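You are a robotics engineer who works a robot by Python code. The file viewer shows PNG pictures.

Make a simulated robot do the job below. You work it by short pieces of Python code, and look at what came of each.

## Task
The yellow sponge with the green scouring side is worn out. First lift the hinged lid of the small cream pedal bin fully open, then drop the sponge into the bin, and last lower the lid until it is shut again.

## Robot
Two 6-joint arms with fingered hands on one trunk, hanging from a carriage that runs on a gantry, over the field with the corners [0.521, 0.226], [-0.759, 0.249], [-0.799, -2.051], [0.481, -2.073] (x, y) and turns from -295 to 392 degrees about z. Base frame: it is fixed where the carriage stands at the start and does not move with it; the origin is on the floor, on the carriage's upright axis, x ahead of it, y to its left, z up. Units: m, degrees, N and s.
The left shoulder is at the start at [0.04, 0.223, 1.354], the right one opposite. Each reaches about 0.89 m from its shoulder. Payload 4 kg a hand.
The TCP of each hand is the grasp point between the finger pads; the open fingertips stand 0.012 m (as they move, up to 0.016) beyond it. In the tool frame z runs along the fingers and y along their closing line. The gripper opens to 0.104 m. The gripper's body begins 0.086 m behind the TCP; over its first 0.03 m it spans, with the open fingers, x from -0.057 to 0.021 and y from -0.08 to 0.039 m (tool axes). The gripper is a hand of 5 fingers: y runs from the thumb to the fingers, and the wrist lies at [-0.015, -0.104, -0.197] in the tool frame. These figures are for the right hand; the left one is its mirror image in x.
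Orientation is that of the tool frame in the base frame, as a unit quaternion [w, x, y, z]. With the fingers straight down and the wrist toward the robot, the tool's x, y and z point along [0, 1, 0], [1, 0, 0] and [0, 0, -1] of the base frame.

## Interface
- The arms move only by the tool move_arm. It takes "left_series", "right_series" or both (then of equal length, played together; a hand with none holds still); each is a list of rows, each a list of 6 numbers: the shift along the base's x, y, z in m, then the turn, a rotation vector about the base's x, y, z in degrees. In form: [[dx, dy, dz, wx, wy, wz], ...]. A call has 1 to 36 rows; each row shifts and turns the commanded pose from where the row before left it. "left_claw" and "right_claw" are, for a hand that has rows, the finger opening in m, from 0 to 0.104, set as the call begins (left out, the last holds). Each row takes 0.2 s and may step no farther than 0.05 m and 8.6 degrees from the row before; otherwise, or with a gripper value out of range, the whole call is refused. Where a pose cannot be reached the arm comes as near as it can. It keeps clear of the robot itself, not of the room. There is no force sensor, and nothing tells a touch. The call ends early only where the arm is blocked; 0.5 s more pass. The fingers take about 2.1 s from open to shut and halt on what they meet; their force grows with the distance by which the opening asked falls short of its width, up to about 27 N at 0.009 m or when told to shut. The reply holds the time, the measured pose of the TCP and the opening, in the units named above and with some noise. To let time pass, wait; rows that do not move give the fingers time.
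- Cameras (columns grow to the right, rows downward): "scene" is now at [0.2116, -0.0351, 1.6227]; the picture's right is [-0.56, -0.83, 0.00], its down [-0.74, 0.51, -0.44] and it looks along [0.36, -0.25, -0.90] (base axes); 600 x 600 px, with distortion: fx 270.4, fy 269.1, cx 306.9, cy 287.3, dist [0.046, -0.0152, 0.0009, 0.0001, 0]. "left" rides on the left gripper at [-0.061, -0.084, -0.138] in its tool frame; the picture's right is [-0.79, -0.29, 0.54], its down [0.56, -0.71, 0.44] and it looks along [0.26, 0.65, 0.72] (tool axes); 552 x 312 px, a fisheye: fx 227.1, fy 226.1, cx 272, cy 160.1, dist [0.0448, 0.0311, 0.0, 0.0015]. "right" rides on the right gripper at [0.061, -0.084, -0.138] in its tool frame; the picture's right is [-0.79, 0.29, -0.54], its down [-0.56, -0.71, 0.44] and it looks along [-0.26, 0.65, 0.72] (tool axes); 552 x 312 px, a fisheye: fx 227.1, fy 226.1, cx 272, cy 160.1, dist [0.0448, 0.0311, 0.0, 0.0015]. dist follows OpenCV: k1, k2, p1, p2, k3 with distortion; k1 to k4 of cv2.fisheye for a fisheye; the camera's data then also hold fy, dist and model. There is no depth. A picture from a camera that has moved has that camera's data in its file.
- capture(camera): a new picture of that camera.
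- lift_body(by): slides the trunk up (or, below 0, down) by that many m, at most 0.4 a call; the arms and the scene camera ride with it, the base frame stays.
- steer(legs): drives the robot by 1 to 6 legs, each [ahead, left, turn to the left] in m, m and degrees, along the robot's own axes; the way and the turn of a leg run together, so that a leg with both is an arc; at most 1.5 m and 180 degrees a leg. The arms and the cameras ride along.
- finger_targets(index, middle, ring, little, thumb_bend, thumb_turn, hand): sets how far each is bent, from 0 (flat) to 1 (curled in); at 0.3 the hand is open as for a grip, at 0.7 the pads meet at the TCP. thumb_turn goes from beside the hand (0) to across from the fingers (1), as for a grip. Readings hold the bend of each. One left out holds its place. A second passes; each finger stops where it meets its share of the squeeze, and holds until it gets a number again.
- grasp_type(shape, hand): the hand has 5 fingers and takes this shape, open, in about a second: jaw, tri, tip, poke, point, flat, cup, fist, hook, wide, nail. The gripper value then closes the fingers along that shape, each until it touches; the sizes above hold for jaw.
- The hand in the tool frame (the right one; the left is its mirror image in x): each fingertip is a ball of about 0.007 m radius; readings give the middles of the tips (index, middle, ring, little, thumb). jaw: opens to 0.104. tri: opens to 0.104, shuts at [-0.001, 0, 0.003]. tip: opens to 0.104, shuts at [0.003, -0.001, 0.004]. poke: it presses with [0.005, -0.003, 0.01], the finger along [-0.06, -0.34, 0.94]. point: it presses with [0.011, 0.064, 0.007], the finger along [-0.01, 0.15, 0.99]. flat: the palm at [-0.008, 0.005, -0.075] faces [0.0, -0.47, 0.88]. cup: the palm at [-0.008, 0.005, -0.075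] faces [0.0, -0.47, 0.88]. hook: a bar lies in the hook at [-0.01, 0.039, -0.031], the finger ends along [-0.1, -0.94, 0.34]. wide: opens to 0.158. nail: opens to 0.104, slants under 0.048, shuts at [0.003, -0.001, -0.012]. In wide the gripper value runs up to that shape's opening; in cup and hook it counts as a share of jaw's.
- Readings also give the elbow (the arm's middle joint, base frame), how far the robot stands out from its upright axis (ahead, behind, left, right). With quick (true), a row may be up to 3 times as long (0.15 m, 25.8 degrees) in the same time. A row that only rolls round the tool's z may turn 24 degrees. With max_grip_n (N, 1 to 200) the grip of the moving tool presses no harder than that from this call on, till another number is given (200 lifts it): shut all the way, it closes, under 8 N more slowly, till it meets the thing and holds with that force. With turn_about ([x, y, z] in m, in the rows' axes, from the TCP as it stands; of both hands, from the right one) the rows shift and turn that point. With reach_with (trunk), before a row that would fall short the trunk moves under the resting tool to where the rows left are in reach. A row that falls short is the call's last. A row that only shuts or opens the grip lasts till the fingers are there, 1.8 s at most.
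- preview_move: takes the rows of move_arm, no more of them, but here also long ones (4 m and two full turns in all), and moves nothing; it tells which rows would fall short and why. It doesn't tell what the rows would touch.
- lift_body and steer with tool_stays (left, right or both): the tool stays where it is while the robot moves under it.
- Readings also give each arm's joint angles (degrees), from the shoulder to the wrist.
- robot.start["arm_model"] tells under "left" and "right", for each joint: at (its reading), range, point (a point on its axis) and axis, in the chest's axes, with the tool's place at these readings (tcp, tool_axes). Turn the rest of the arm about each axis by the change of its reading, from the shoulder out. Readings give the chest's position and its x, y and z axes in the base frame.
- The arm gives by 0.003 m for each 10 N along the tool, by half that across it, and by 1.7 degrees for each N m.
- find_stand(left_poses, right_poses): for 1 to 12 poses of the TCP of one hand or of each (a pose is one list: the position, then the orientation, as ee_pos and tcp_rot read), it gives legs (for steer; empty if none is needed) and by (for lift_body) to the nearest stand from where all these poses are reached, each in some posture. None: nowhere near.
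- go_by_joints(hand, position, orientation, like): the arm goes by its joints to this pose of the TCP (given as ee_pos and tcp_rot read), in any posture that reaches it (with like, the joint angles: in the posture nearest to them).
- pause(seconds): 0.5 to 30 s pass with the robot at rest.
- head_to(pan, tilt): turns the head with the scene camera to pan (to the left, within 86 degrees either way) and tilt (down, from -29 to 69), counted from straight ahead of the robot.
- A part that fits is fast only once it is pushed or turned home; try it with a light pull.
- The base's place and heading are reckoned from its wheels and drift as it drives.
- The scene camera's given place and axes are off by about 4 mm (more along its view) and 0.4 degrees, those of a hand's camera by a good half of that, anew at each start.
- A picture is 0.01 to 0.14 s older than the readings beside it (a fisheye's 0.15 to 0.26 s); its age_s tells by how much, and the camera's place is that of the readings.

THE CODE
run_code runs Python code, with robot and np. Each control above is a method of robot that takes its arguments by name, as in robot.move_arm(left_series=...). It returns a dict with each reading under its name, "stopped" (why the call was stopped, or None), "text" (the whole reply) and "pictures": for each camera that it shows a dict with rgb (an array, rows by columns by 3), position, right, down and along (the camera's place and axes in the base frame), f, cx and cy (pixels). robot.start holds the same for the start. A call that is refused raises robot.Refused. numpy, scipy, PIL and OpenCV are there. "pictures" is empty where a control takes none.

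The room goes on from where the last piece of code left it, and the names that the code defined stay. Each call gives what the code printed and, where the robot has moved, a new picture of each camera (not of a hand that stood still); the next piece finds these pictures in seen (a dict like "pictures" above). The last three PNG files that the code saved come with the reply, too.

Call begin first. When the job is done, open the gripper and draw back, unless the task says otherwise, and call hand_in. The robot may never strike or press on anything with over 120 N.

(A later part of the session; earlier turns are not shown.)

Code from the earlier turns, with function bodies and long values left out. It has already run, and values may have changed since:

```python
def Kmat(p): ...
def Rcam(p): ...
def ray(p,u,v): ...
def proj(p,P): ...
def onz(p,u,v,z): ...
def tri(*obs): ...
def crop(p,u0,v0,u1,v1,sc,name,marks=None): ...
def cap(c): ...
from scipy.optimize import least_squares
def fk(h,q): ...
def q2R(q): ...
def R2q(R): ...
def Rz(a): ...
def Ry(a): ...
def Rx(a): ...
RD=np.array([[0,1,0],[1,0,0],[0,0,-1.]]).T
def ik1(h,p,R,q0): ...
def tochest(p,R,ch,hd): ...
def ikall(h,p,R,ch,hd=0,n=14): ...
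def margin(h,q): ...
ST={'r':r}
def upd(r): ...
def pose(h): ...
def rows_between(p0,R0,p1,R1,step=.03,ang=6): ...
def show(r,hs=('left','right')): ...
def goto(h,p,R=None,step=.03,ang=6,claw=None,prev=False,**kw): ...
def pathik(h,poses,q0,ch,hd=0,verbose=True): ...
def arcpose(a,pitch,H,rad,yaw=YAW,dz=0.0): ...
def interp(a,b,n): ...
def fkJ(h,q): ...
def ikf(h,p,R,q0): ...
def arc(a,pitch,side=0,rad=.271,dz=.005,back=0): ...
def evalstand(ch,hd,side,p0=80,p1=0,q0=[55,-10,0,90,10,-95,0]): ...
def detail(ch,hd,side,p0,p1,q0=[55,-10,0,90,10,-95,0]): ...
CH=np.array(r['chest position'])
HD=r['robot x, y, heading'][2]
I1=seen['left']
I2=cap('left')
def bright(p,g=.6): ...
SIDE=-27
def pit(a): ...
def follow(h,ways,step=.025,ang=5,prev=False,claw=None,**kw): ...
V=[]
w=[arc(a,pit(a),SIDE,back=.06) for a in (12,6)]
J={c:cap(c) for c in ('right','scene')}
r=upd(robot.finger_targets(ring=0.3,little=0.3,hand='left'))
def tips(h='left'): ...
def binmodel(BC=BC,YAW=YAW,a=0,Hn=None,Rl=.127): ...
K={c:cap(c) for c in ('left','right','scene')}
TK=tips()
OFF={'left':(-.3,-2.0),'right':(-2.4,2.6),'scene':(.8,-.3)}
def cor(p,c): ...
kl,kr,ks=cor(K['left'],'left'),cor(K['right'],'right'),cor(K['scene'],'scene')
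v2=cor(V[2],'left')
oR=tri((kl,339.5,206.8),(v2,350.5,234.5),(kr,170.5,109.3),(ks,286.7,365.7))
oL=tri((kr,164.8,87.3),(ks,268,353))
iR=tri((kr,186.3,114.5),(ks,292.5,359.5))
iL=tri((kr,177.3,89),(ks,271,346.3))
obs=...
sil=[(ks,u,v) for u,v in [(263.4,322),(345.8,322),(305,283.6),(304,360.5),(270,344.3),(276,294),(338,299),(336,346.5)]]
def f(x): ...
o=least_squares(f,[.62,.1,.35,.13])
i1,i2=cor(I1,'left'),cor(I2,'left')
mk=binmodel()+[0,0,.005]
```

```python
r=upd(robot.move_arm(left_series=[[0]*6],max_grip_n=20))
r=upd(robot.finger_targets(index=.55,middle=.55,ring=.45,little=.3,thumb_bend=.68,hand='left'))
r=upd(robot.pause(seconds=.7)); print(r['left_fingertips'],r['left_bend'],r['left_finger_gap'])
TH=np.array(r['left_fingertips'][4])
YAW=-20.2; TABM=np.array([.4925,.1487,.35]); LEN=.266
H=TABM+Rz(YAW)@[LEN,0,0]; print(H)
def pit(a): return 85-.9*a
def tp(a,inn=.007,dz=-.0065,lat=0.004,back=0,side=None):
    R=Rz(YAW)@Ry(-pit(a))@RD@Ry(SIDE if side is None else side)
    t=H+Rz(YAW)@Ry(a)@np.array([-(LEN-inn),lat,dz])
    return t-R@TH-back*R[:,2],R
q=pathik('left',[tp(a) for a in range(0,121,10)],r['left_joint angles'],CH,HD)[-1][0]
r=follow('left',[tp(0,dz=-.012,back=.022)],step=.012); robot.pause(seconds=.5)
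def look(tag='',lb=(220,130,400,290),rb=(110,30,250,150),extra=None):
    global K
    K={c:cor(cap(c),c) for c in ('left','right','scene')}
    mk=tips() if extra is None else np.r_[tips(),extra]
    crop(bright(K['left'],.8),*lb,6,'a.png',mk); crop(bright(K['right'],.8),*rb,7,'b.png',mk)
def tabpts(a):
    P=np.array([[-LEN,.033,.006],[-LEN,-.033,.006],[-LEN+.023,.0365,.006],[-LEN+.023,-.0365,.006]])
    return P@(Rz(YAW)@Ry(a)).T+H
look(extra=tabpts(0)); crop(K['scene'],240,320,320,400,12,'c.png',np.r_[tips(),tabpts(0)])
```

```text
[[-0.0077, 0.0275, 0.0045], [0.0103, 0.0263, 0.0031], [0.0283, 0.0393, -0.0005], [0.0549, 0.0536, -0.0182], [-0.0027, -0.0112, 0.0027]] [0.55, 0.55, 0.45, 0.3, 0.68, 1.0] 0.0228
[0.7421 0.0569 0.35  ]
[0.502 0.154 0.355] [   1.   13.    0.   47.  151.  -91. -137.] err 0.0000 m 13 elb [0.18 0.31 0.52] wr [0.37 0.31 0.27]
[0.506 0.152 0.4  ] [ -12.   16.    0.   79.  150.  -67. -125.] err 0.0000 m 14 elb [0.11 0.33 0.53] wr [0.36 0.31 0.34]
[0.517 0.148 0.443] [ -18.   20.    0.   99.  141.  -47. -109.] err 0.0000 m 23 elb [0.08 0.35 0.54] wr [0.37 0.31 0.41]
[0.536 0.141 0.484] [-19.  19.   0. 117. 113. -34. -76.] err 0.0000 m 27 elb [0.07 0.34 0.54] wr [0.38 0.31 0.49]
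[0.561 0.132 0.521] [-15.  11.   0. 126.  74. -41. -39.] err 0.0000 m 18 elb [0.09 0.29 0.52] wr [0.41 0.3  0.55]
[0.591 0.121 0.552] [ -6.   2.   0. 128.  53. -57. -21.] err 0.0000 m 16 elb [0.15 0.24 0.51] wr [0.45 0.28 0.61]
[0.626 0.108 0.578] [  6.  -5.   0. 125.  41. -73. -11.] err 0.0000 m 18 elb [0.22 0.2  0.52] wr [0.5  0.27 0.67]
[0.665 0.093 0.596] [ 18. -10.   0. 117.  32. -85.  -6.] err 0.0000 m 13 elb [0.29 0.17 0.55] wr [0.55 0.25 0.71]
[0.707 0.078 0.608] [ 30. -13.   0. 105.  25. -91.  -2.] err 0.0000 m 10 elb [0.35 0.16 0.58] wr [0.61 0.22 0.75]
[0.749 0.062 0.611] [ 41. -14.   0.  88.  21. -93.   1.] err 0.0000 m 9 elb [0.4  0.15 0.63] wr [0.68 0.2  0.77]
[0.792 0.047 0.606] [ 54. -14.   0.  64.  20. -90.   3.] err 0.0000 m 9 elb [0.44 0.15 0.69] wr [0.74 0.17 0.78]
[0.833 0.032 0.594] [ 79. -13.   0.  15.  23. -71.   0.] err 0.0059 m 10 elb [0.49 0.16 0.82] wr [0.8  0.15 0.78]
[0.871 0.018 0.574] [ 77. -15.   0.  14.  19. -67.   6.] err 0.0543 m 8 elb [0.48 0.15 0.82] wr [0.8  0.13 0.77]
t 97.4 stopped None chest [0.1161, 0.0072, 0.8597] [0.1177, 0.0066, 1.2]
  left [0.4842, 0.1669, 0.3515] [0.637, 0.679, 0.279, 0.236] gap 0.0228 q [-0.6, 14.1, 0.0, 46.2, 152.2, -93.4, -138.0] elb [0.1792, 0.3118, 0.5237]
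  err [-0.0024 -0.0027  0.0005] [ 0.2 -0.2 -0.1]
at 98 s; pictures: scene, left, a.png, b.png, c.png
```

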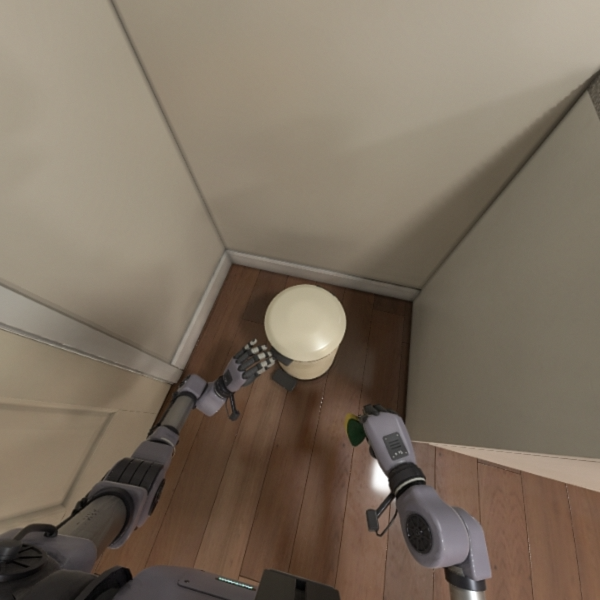

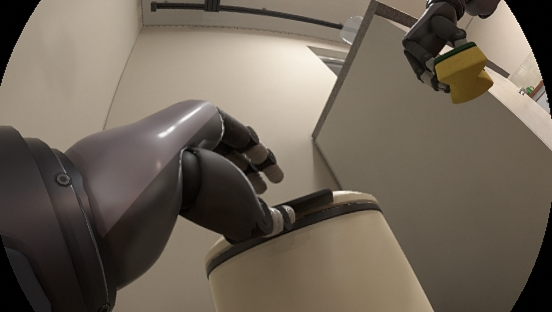

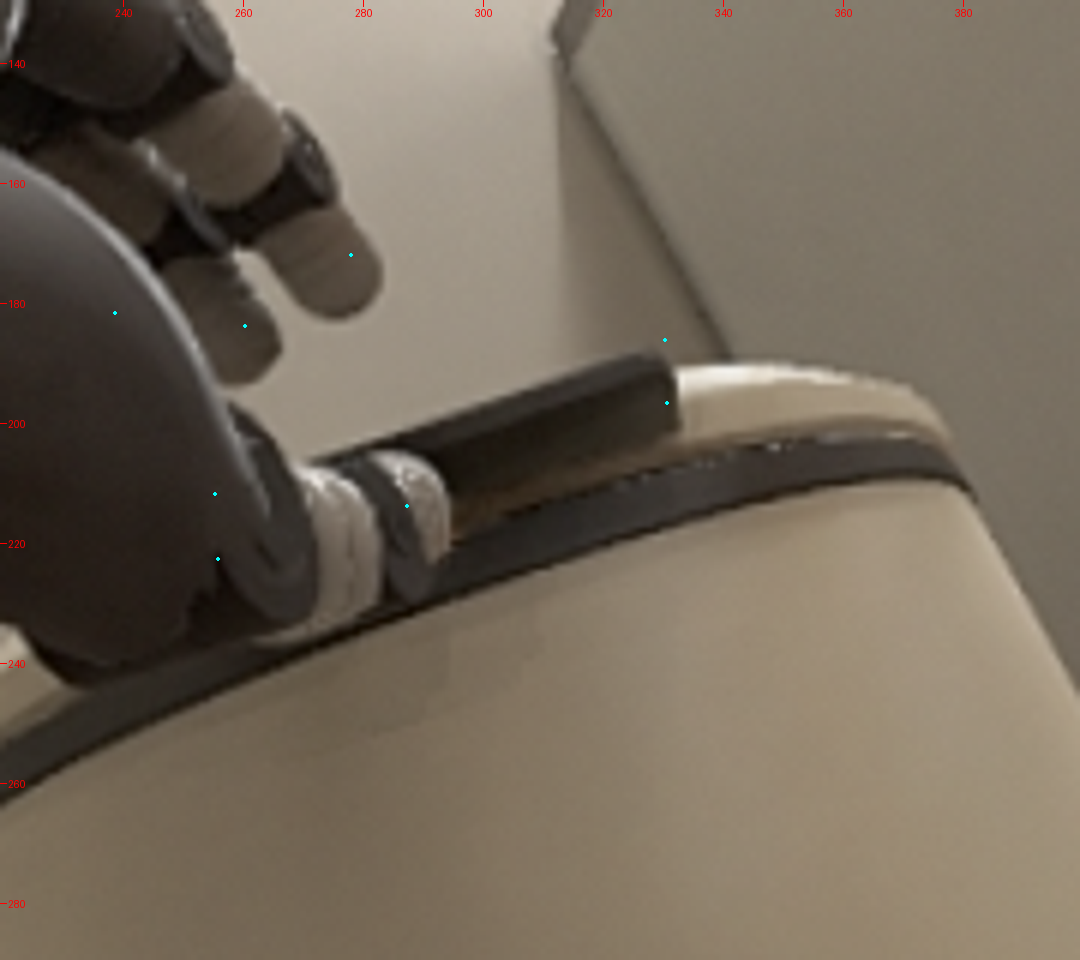

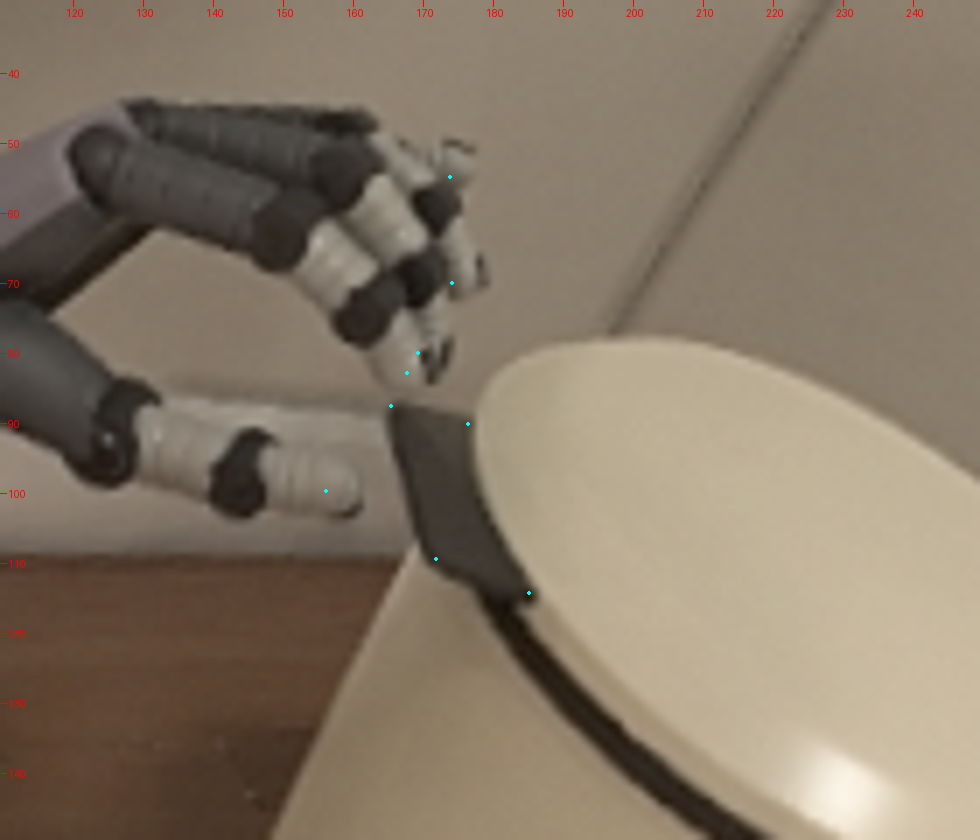

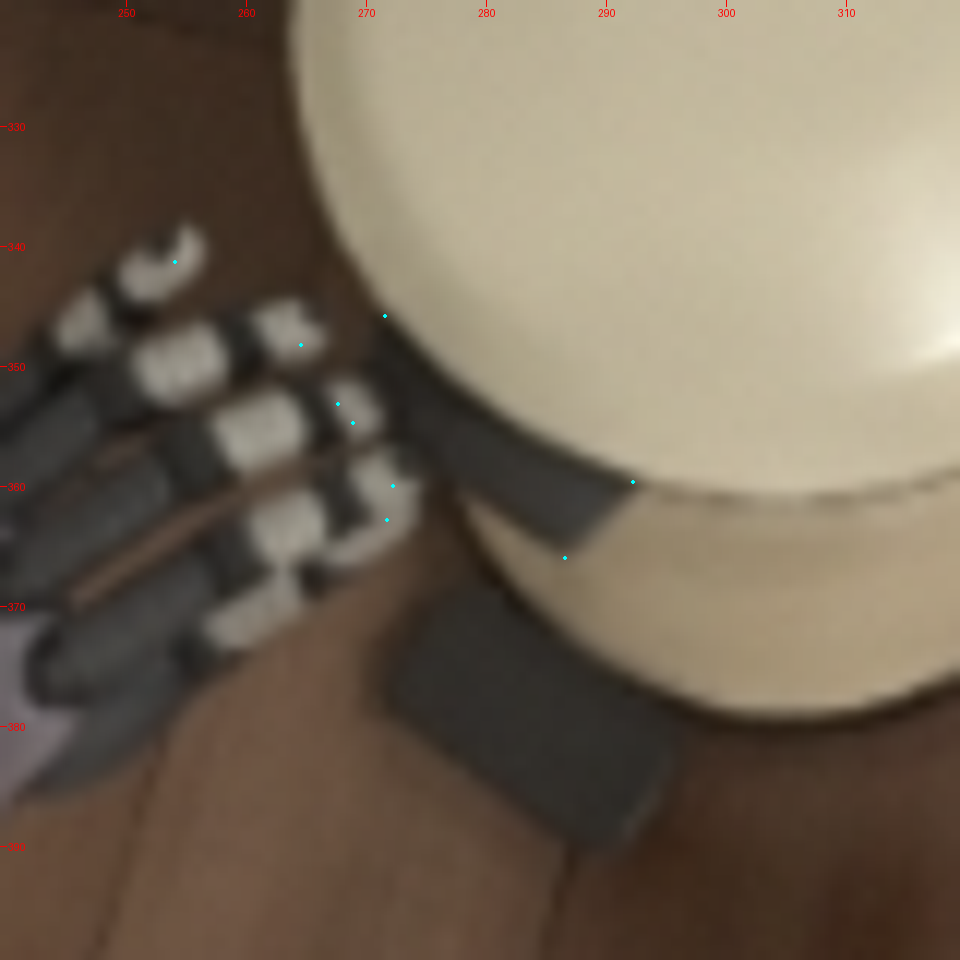

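```python
def settle(t=.6):
    r=upd(robot.pause(seconds=t)); return r
def lidframe(P,a): return (np.atleast_2d(P)-H)@(Rz(YAW)@Ry(a))+[LEN,0,0]
r=settle(); show(r,('left',)); print(lidframe(tips(),0))
r=follow('left',[tp(0,dz=-.012,inn=.006)],step=.006); r=settle(); print(lidframe(tips(),0), r['left_bend'])
look(extra=tabpts(0)); crop(K['scene'],240,320,320,400,12,'c.png',np.r_[tips(),tabpts(0)])
```

```text
t 98.5 stopped None chest [0.1163, 0.0068, 0.8597] [0.1177, 0.0065, 1.2]
  left [0.4842, 0.1666, 0.3514] [0.638, 0.679, 0.278, 0.236] gap 0.0228 q [-0.6, 14.1, 0.0, 46.2, 152.3, -93.4, -138.0] elb [0.1756, 0.3151, 0.5277]
[[-0.0112  0.0049  0.0287]
 [-0.0044  0.0216  0.027 ]
 [ 0.0017  0.0392  0.0396]
 [-0.0007  0.0709  0.0543]
 [-0.0137  0.0103 -0.0099]]
t 99.6 stopped None chest [0.1164, 0.0067, 0.8597] [0.1177, 0.0065, 1.2]
  left [0.5027, 0.1555, 0.3499] [0.637, 0.678, 0.281, 0.234] gap 0.0228 q [2.2, 12.6, 0.0, 43.5, 150.7, -92.8, -138.2] elb [0.1945, 0.3074, 0.5263]
  err [0.0021 0.0016 0.0006] [-0.   0.1 -0. ]
[[ 0.0098  0.0011  0.0273]
 [ 0.0166  0.0177  0.0254]
 [ 0.0228  0.0354  0.0379]
 [ 0.0205  0.0672  0.0525]
 [ 0.007   0.0063 -0.0114]] [0.55, 0.55, 0.45, 0.3, 0.68, 1.0]
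at 100 s; pictures: scene, left, a.png, b.png, c.png
```

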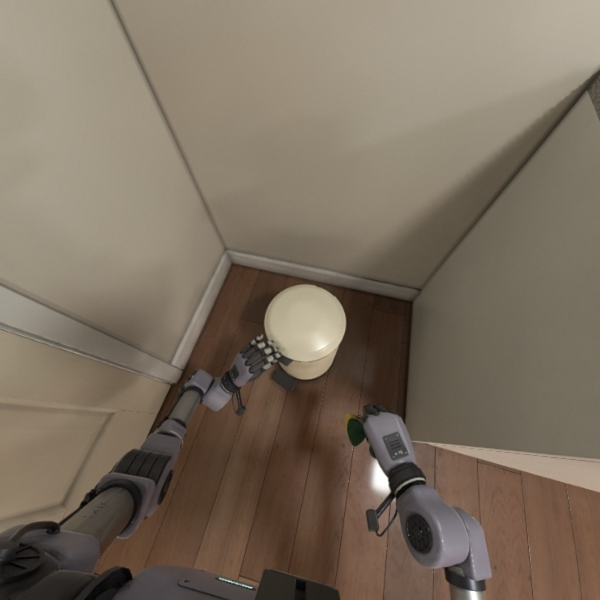

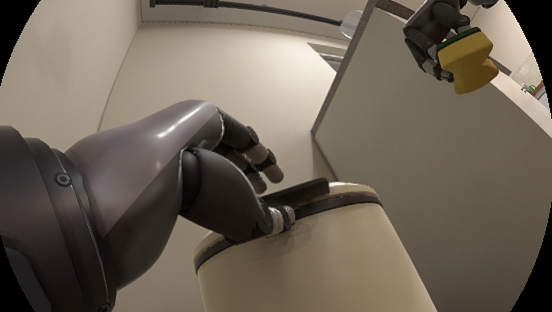

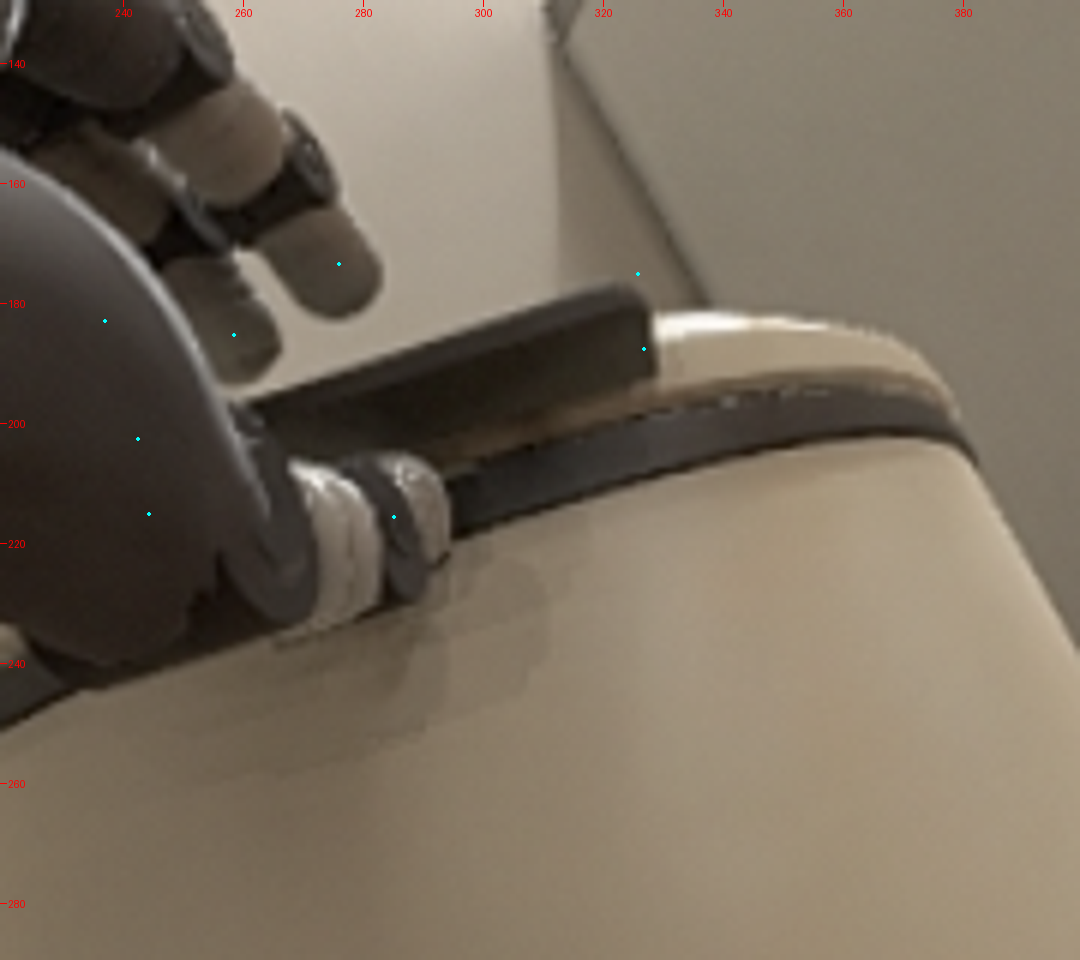

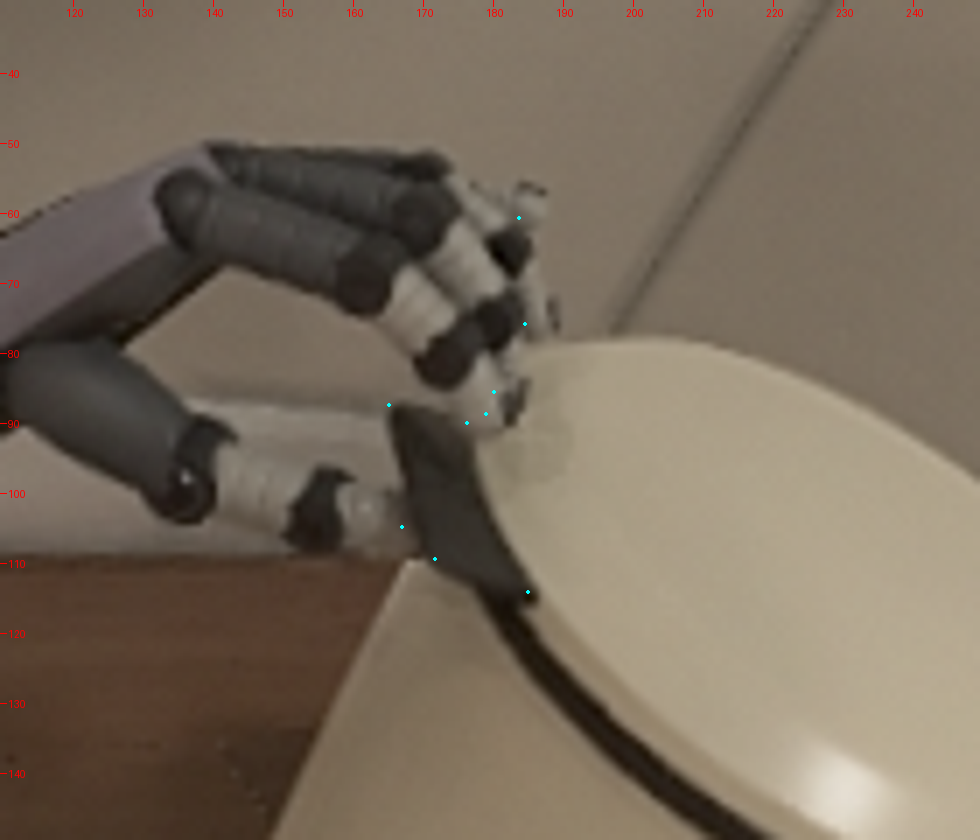

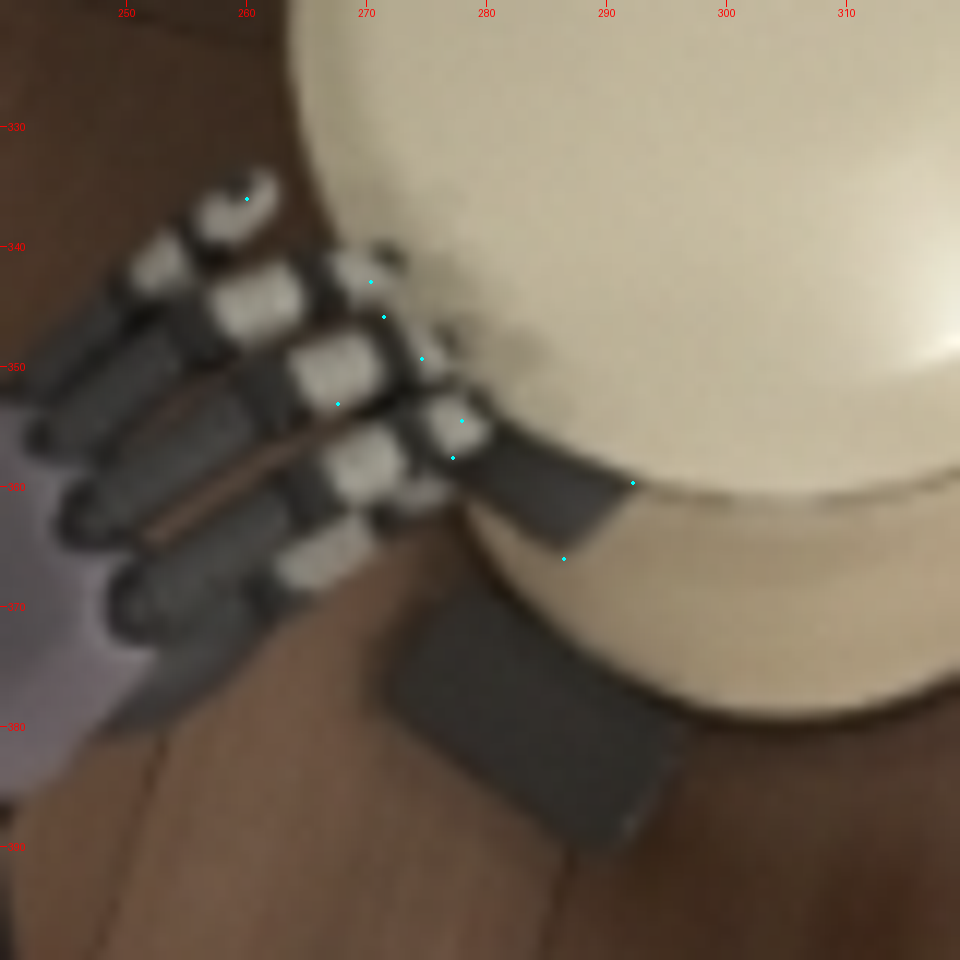

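```python
REF=dict(K)
r=follow('left',[tp(0,inn=.007)]+[tp(a,inn=.008) for a in (2,4,6,8,10)],step=.01); r=settle(); print(lidframe(tips(),10), r['left_bend'])
look(rb=(120,0,300,180),extra=tabpts(10)); crop(K['scene'],240,270,360,400,8,'c.png',np.r_[tips(),tabpts(10)])
```

```text
t 101.9 stopped None chest [0.1163, 0.007, 0.8597] [0.1177, 0.0065, 1.2]
  left [0.5067, 0.152, 0.3981] [0.597, 0.71, 0.32, 0.193] gap 0.0192 q [-12.2, 16.2, 0.0, 78.0, 149.9, -67.1, -125.3] elb [0.1122, 0.327, 0.5294]
  err [-0.      0.0004 -0.0015] [-0.  -0.2  0.1]
[[ 0.0102 -0.0013  0.0308]
 [ 0.017   0.0154  0.0292]
 [ 0.0228  0.0331  0.0418]
 [ 0.0201  0.0648  0.0563]
 [ 0.0067  0.0044 -0.0033]] [0.55, 0.55, 0.45, 0.3, 0.63, 1.0]
at 102 s; pictures: scene, left, a.png, b.png, c.png
```

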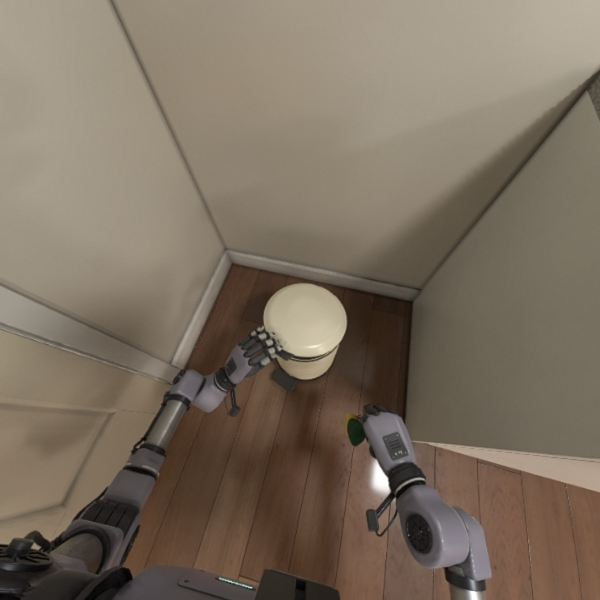

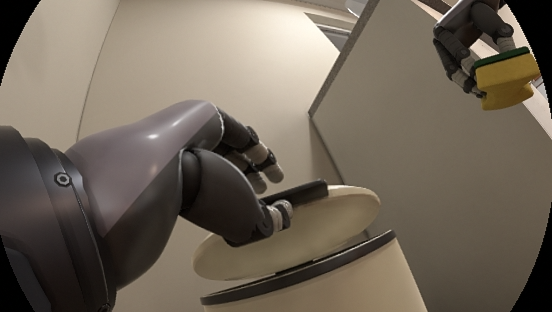

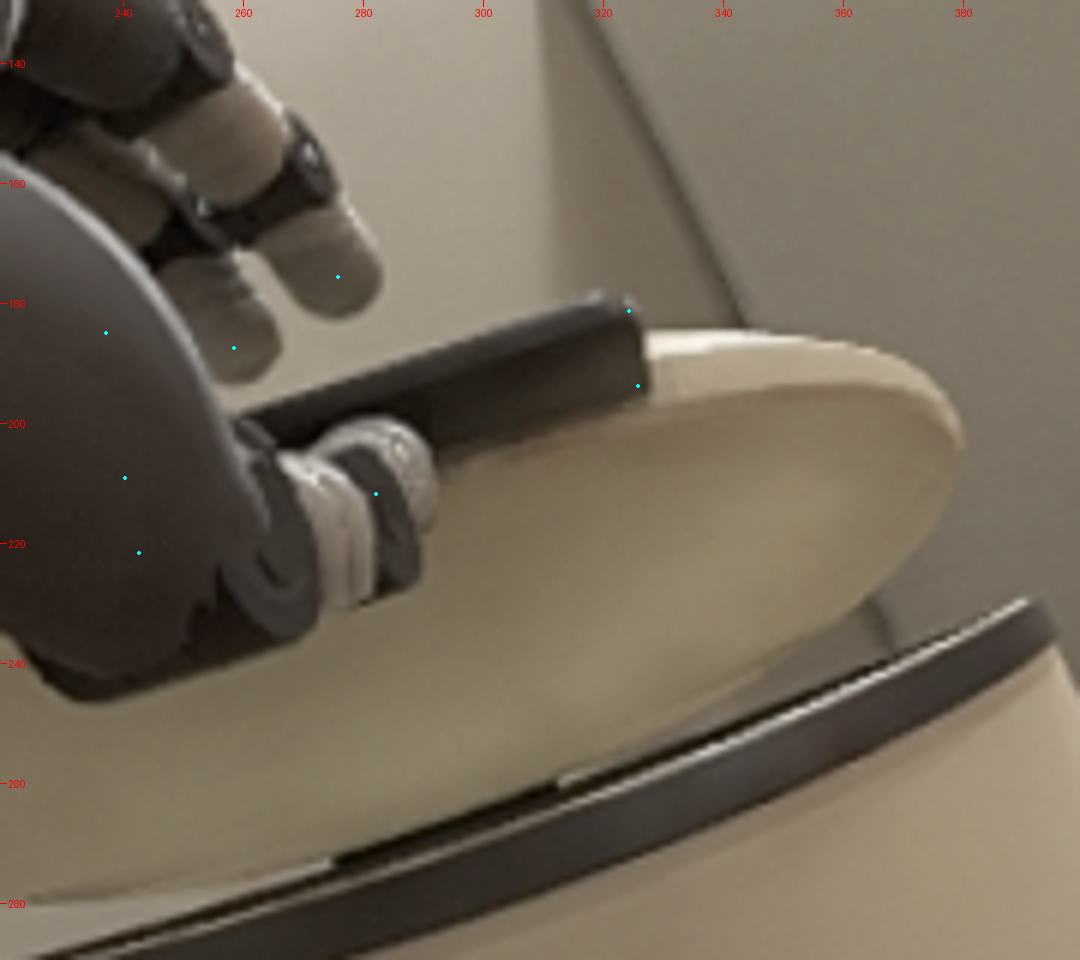

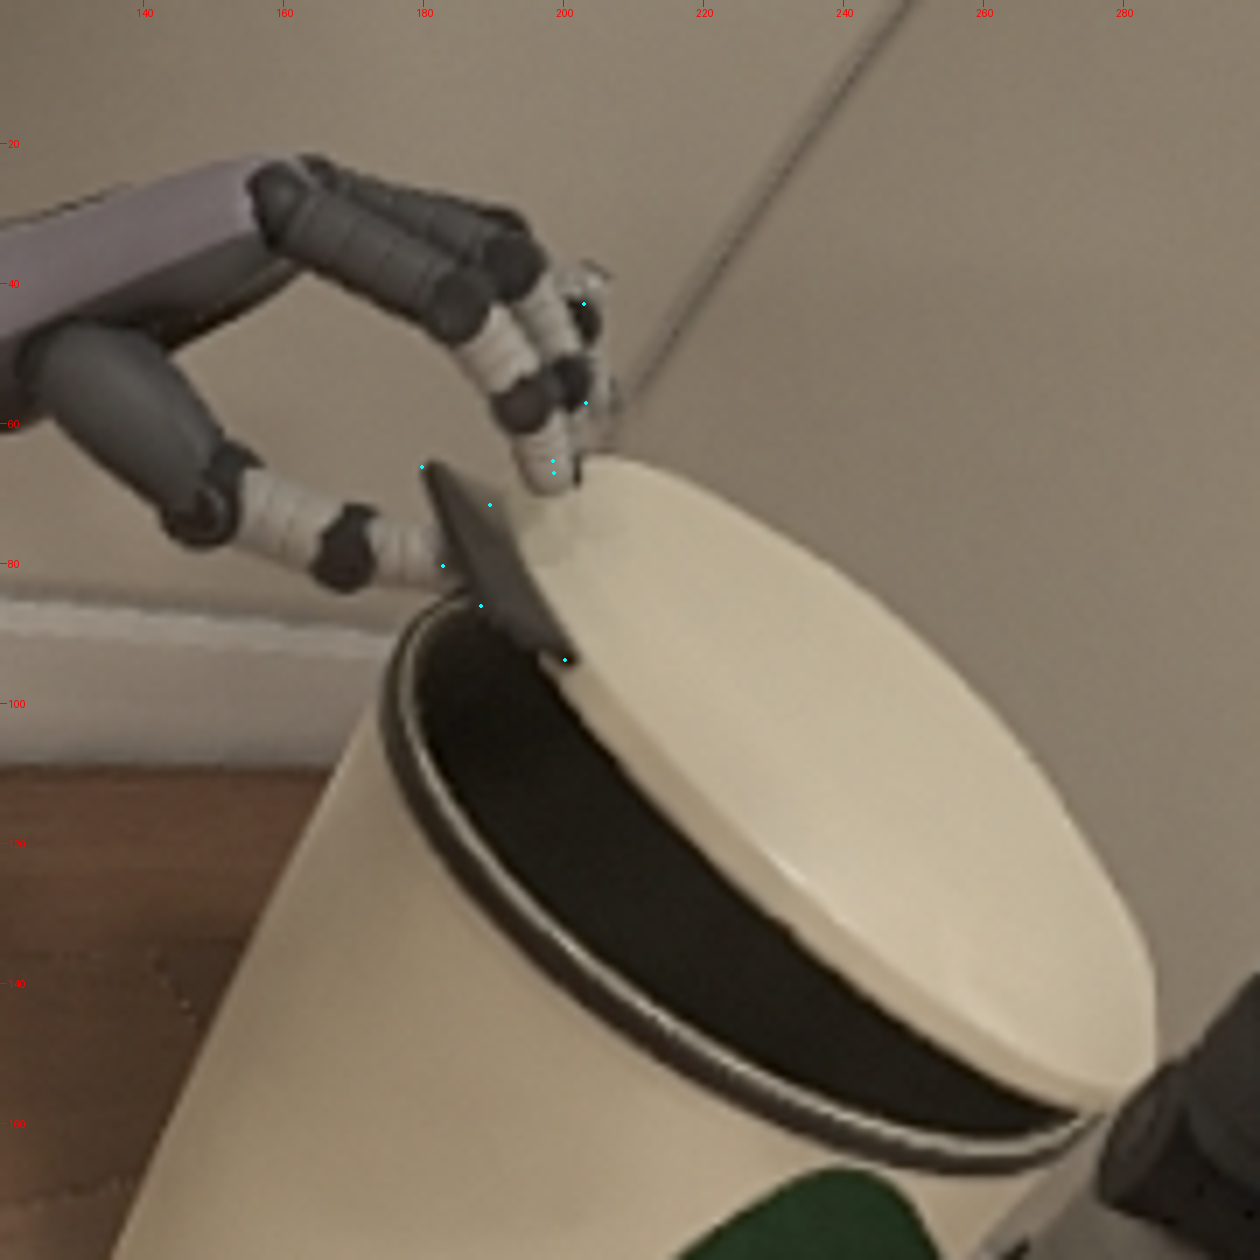

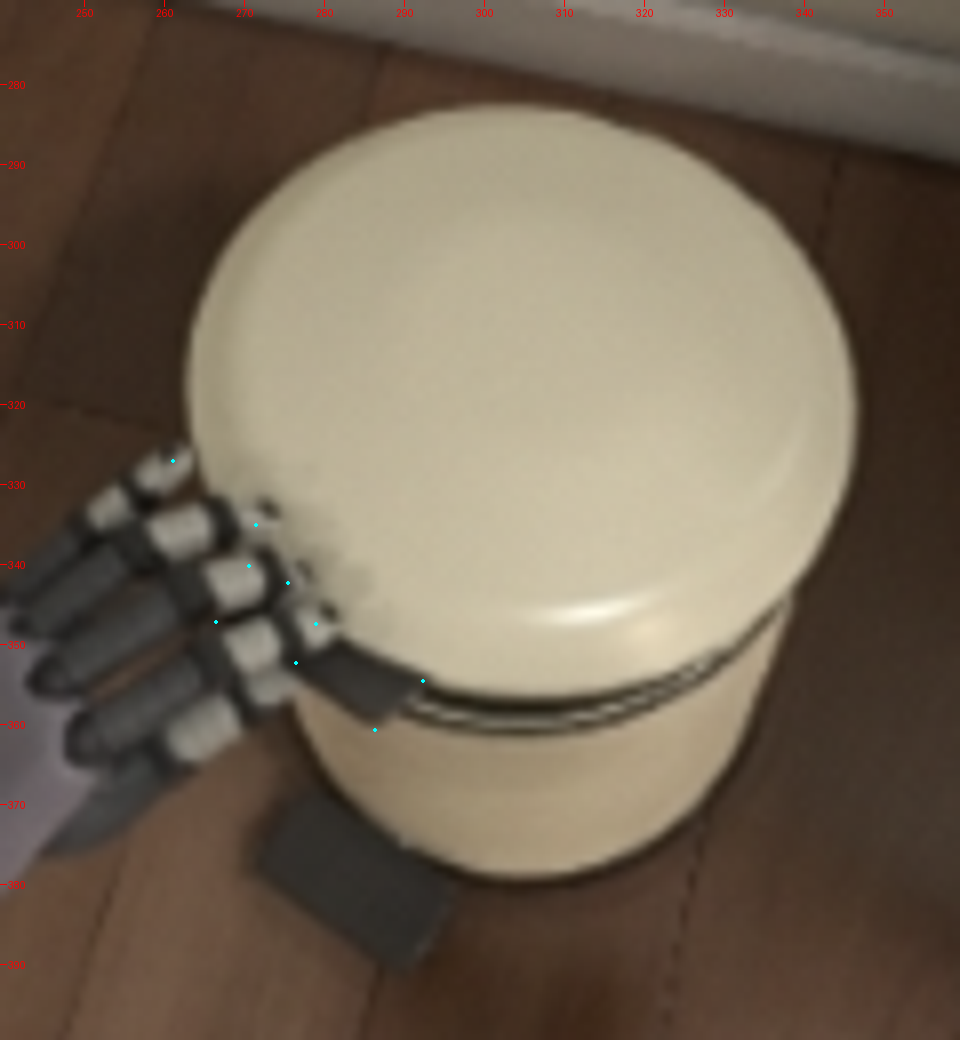

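```python
r=follow('left',[tp(12,inn=.010),tp(14,inn=.012)]+[tp(a,inn=.012) for a in np.arange(17,35.1,3)],step=.016); r=settle(); print(lidframe(tips(),35), r['left_bend'])
look(rb=(160,0,320,180),extra=tabpts(35.5)); crop(K['scene'],240,270,360,400,8,'c.png',np.r_[tips(),tabpts(35.5)])
```

```text
t 104.7 stopped None chest [0.1164, 0.0067, 0.8597] [0.1177, 0.0065, 1.2]
  left [0.5518, 0.1361, 0.5012] [0.476, 0.774, 0.41, 0.081] gap 0.0184 q [-17.5, 14.9, 0.0, 122.2, 90.8, -35.5, -55.6] elb [0.075, 0.3169, 0.5329]
  err [0.0004 0.0009 0.0011] [ 0.4 -0.1 -0. ]
[[ 0.0117 -0.0004  0.0325]
 [ 0.0185  0.0164  0.0313]
 [ 0.0237  0.034   0.0442]
 [ 0.0207  0.0656  0.0603]
 [ 0.0101  0.0056 -0.0009]] [0.55, 0.55, 0.45, 0.3, 0.66, 1.0]
at 105 s; pictures: scene, left, a.png, b.png, c.png
```

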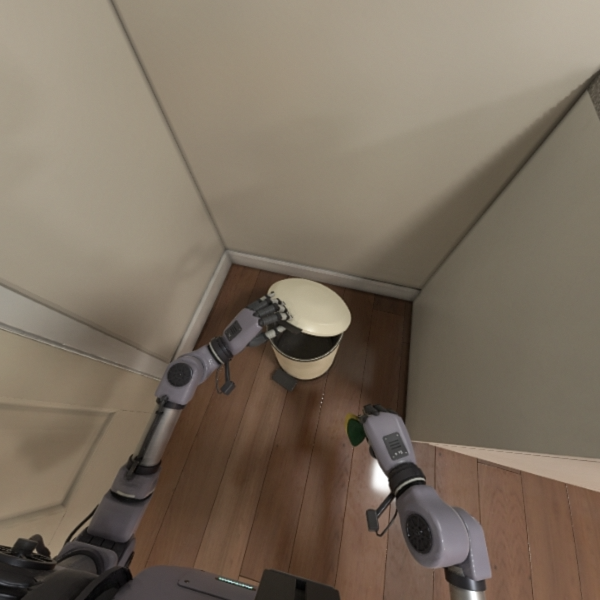

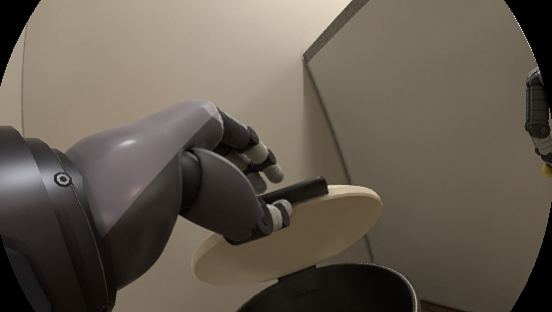

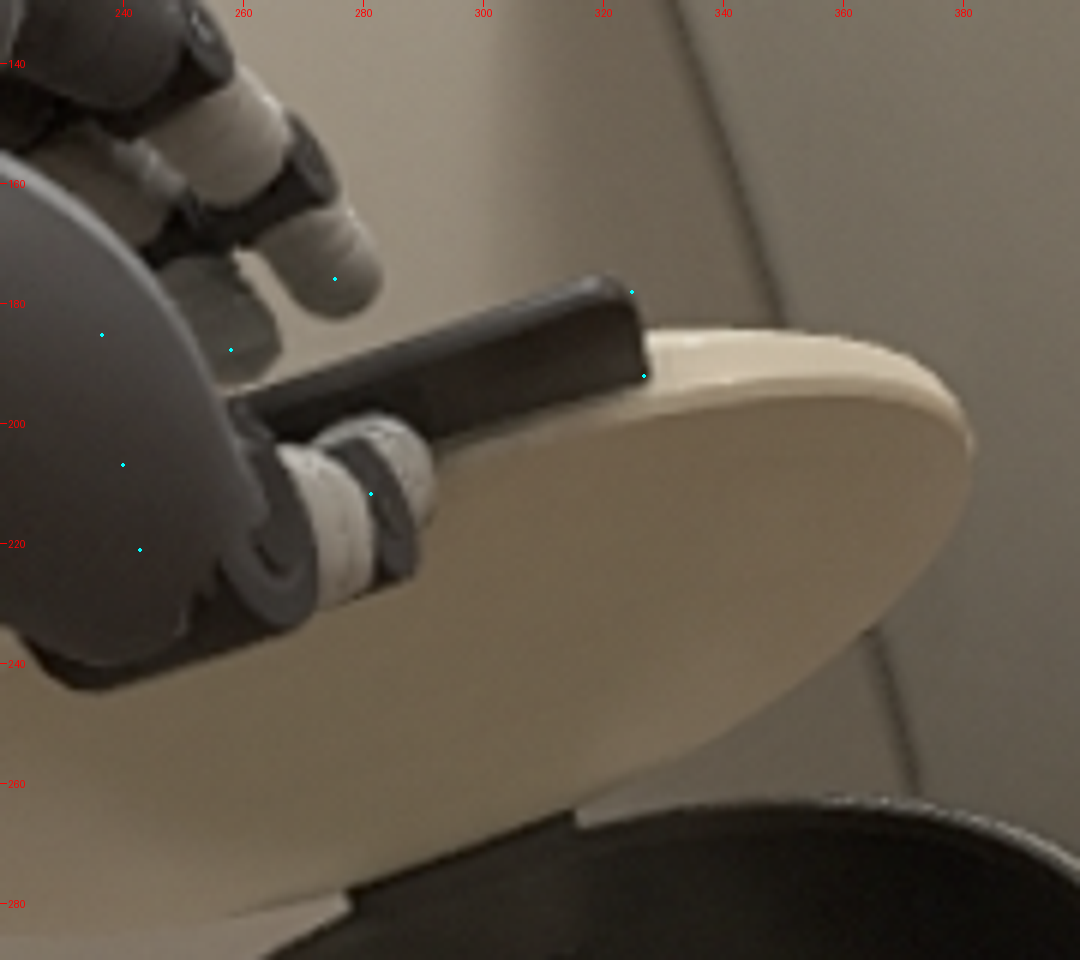

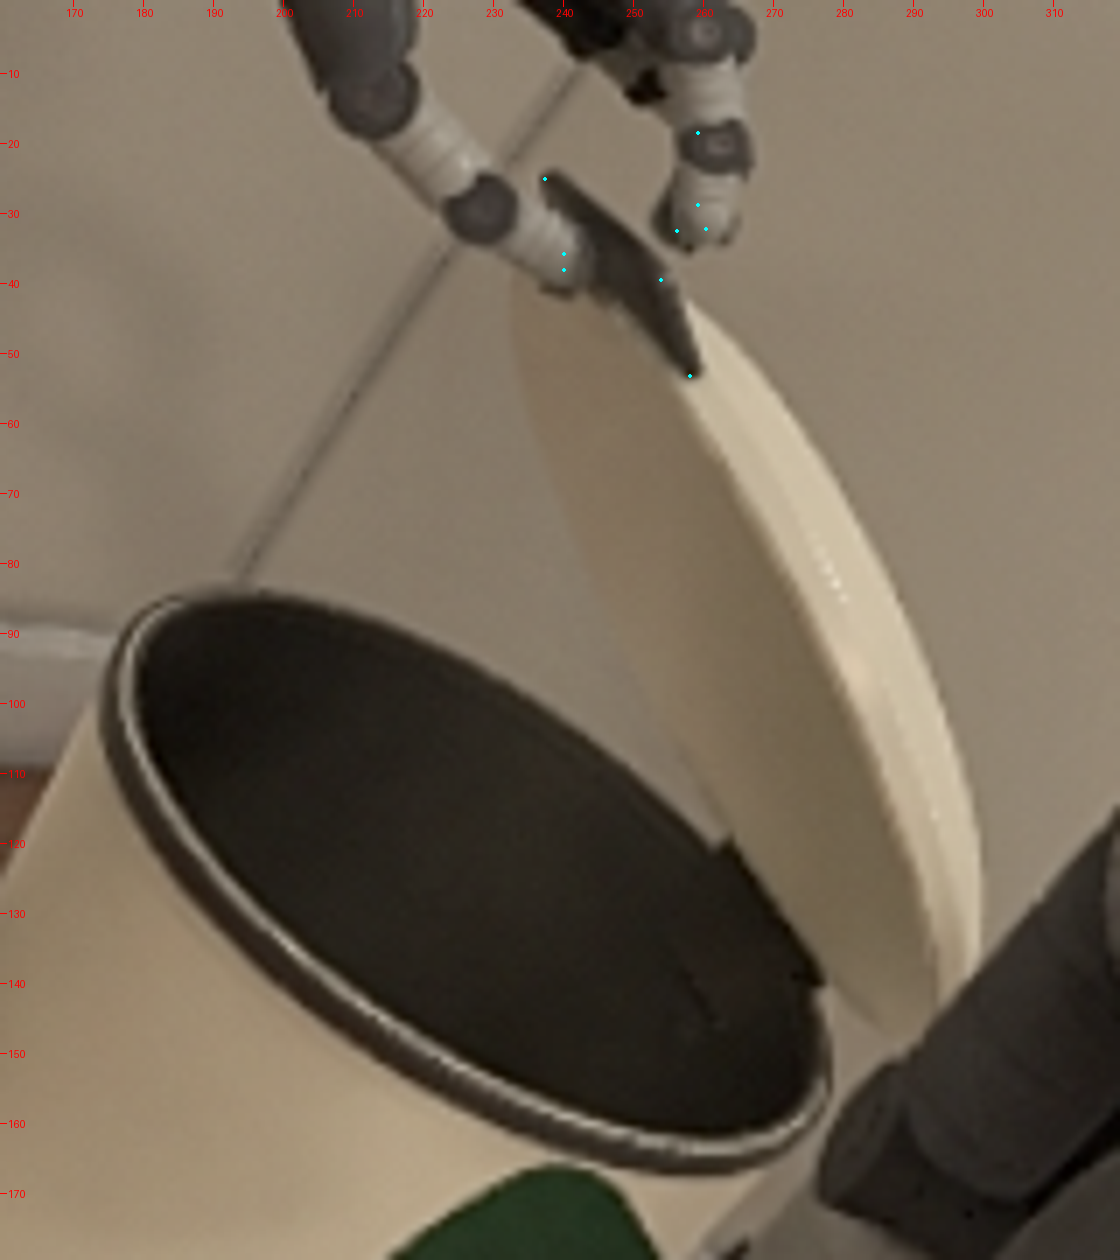

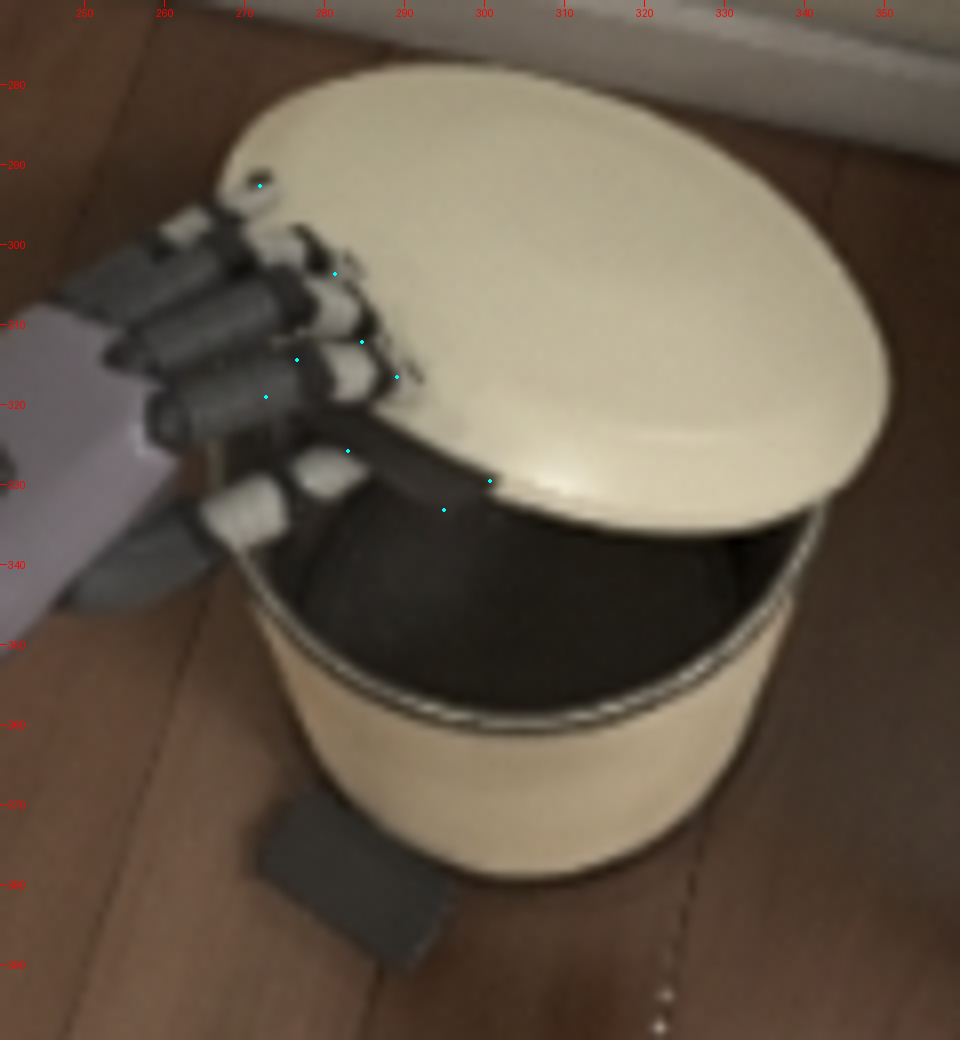

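```python
r=follow('left',[tp(a,inn=.012) for a in np.arange(38,65.1,3)],step=.016); r=settle(); print(lidframe(tips(),65), r['left_bend'])
look(rb=(160,0,350,180),extra=tabpts(65.8)); crop(K['scene'],250,240,370,400,7,'c.png',np.r_[tips(),tabpts(65.8)])
```

```text
t 107.7 stopped None chest [0.1165, 0.0068, 0.8597] [0.1177, 0.0065, 1.2]
  left [0.6468, 0.0974, 0.5826] [0.315, 0.805, 0.499, -0.06] gap 0.017 q [12.0, -8.1, 0.0, 121.1, 35.7, -79.0, -8.6] elb [0.2554, 0.1823, 0.5324]
  err [-0.0006 -0.0024 -0.0009] [-0.3  0.   0.2]
[[ 0.01   -0.0033  0.0316]
 [ 0.017   0.0134  0.0305]
 [ 0.0217  0.0311  0.0436]
 [ 0.018   0.0629  0.0591]
 [ 0.0092  0.0014  0.0002]] [0.55, 0.55, 0.45, 0.3, 0.72, 1.0]
at 108 s; pictures: scene, left, a.png, b.png, c.png
```

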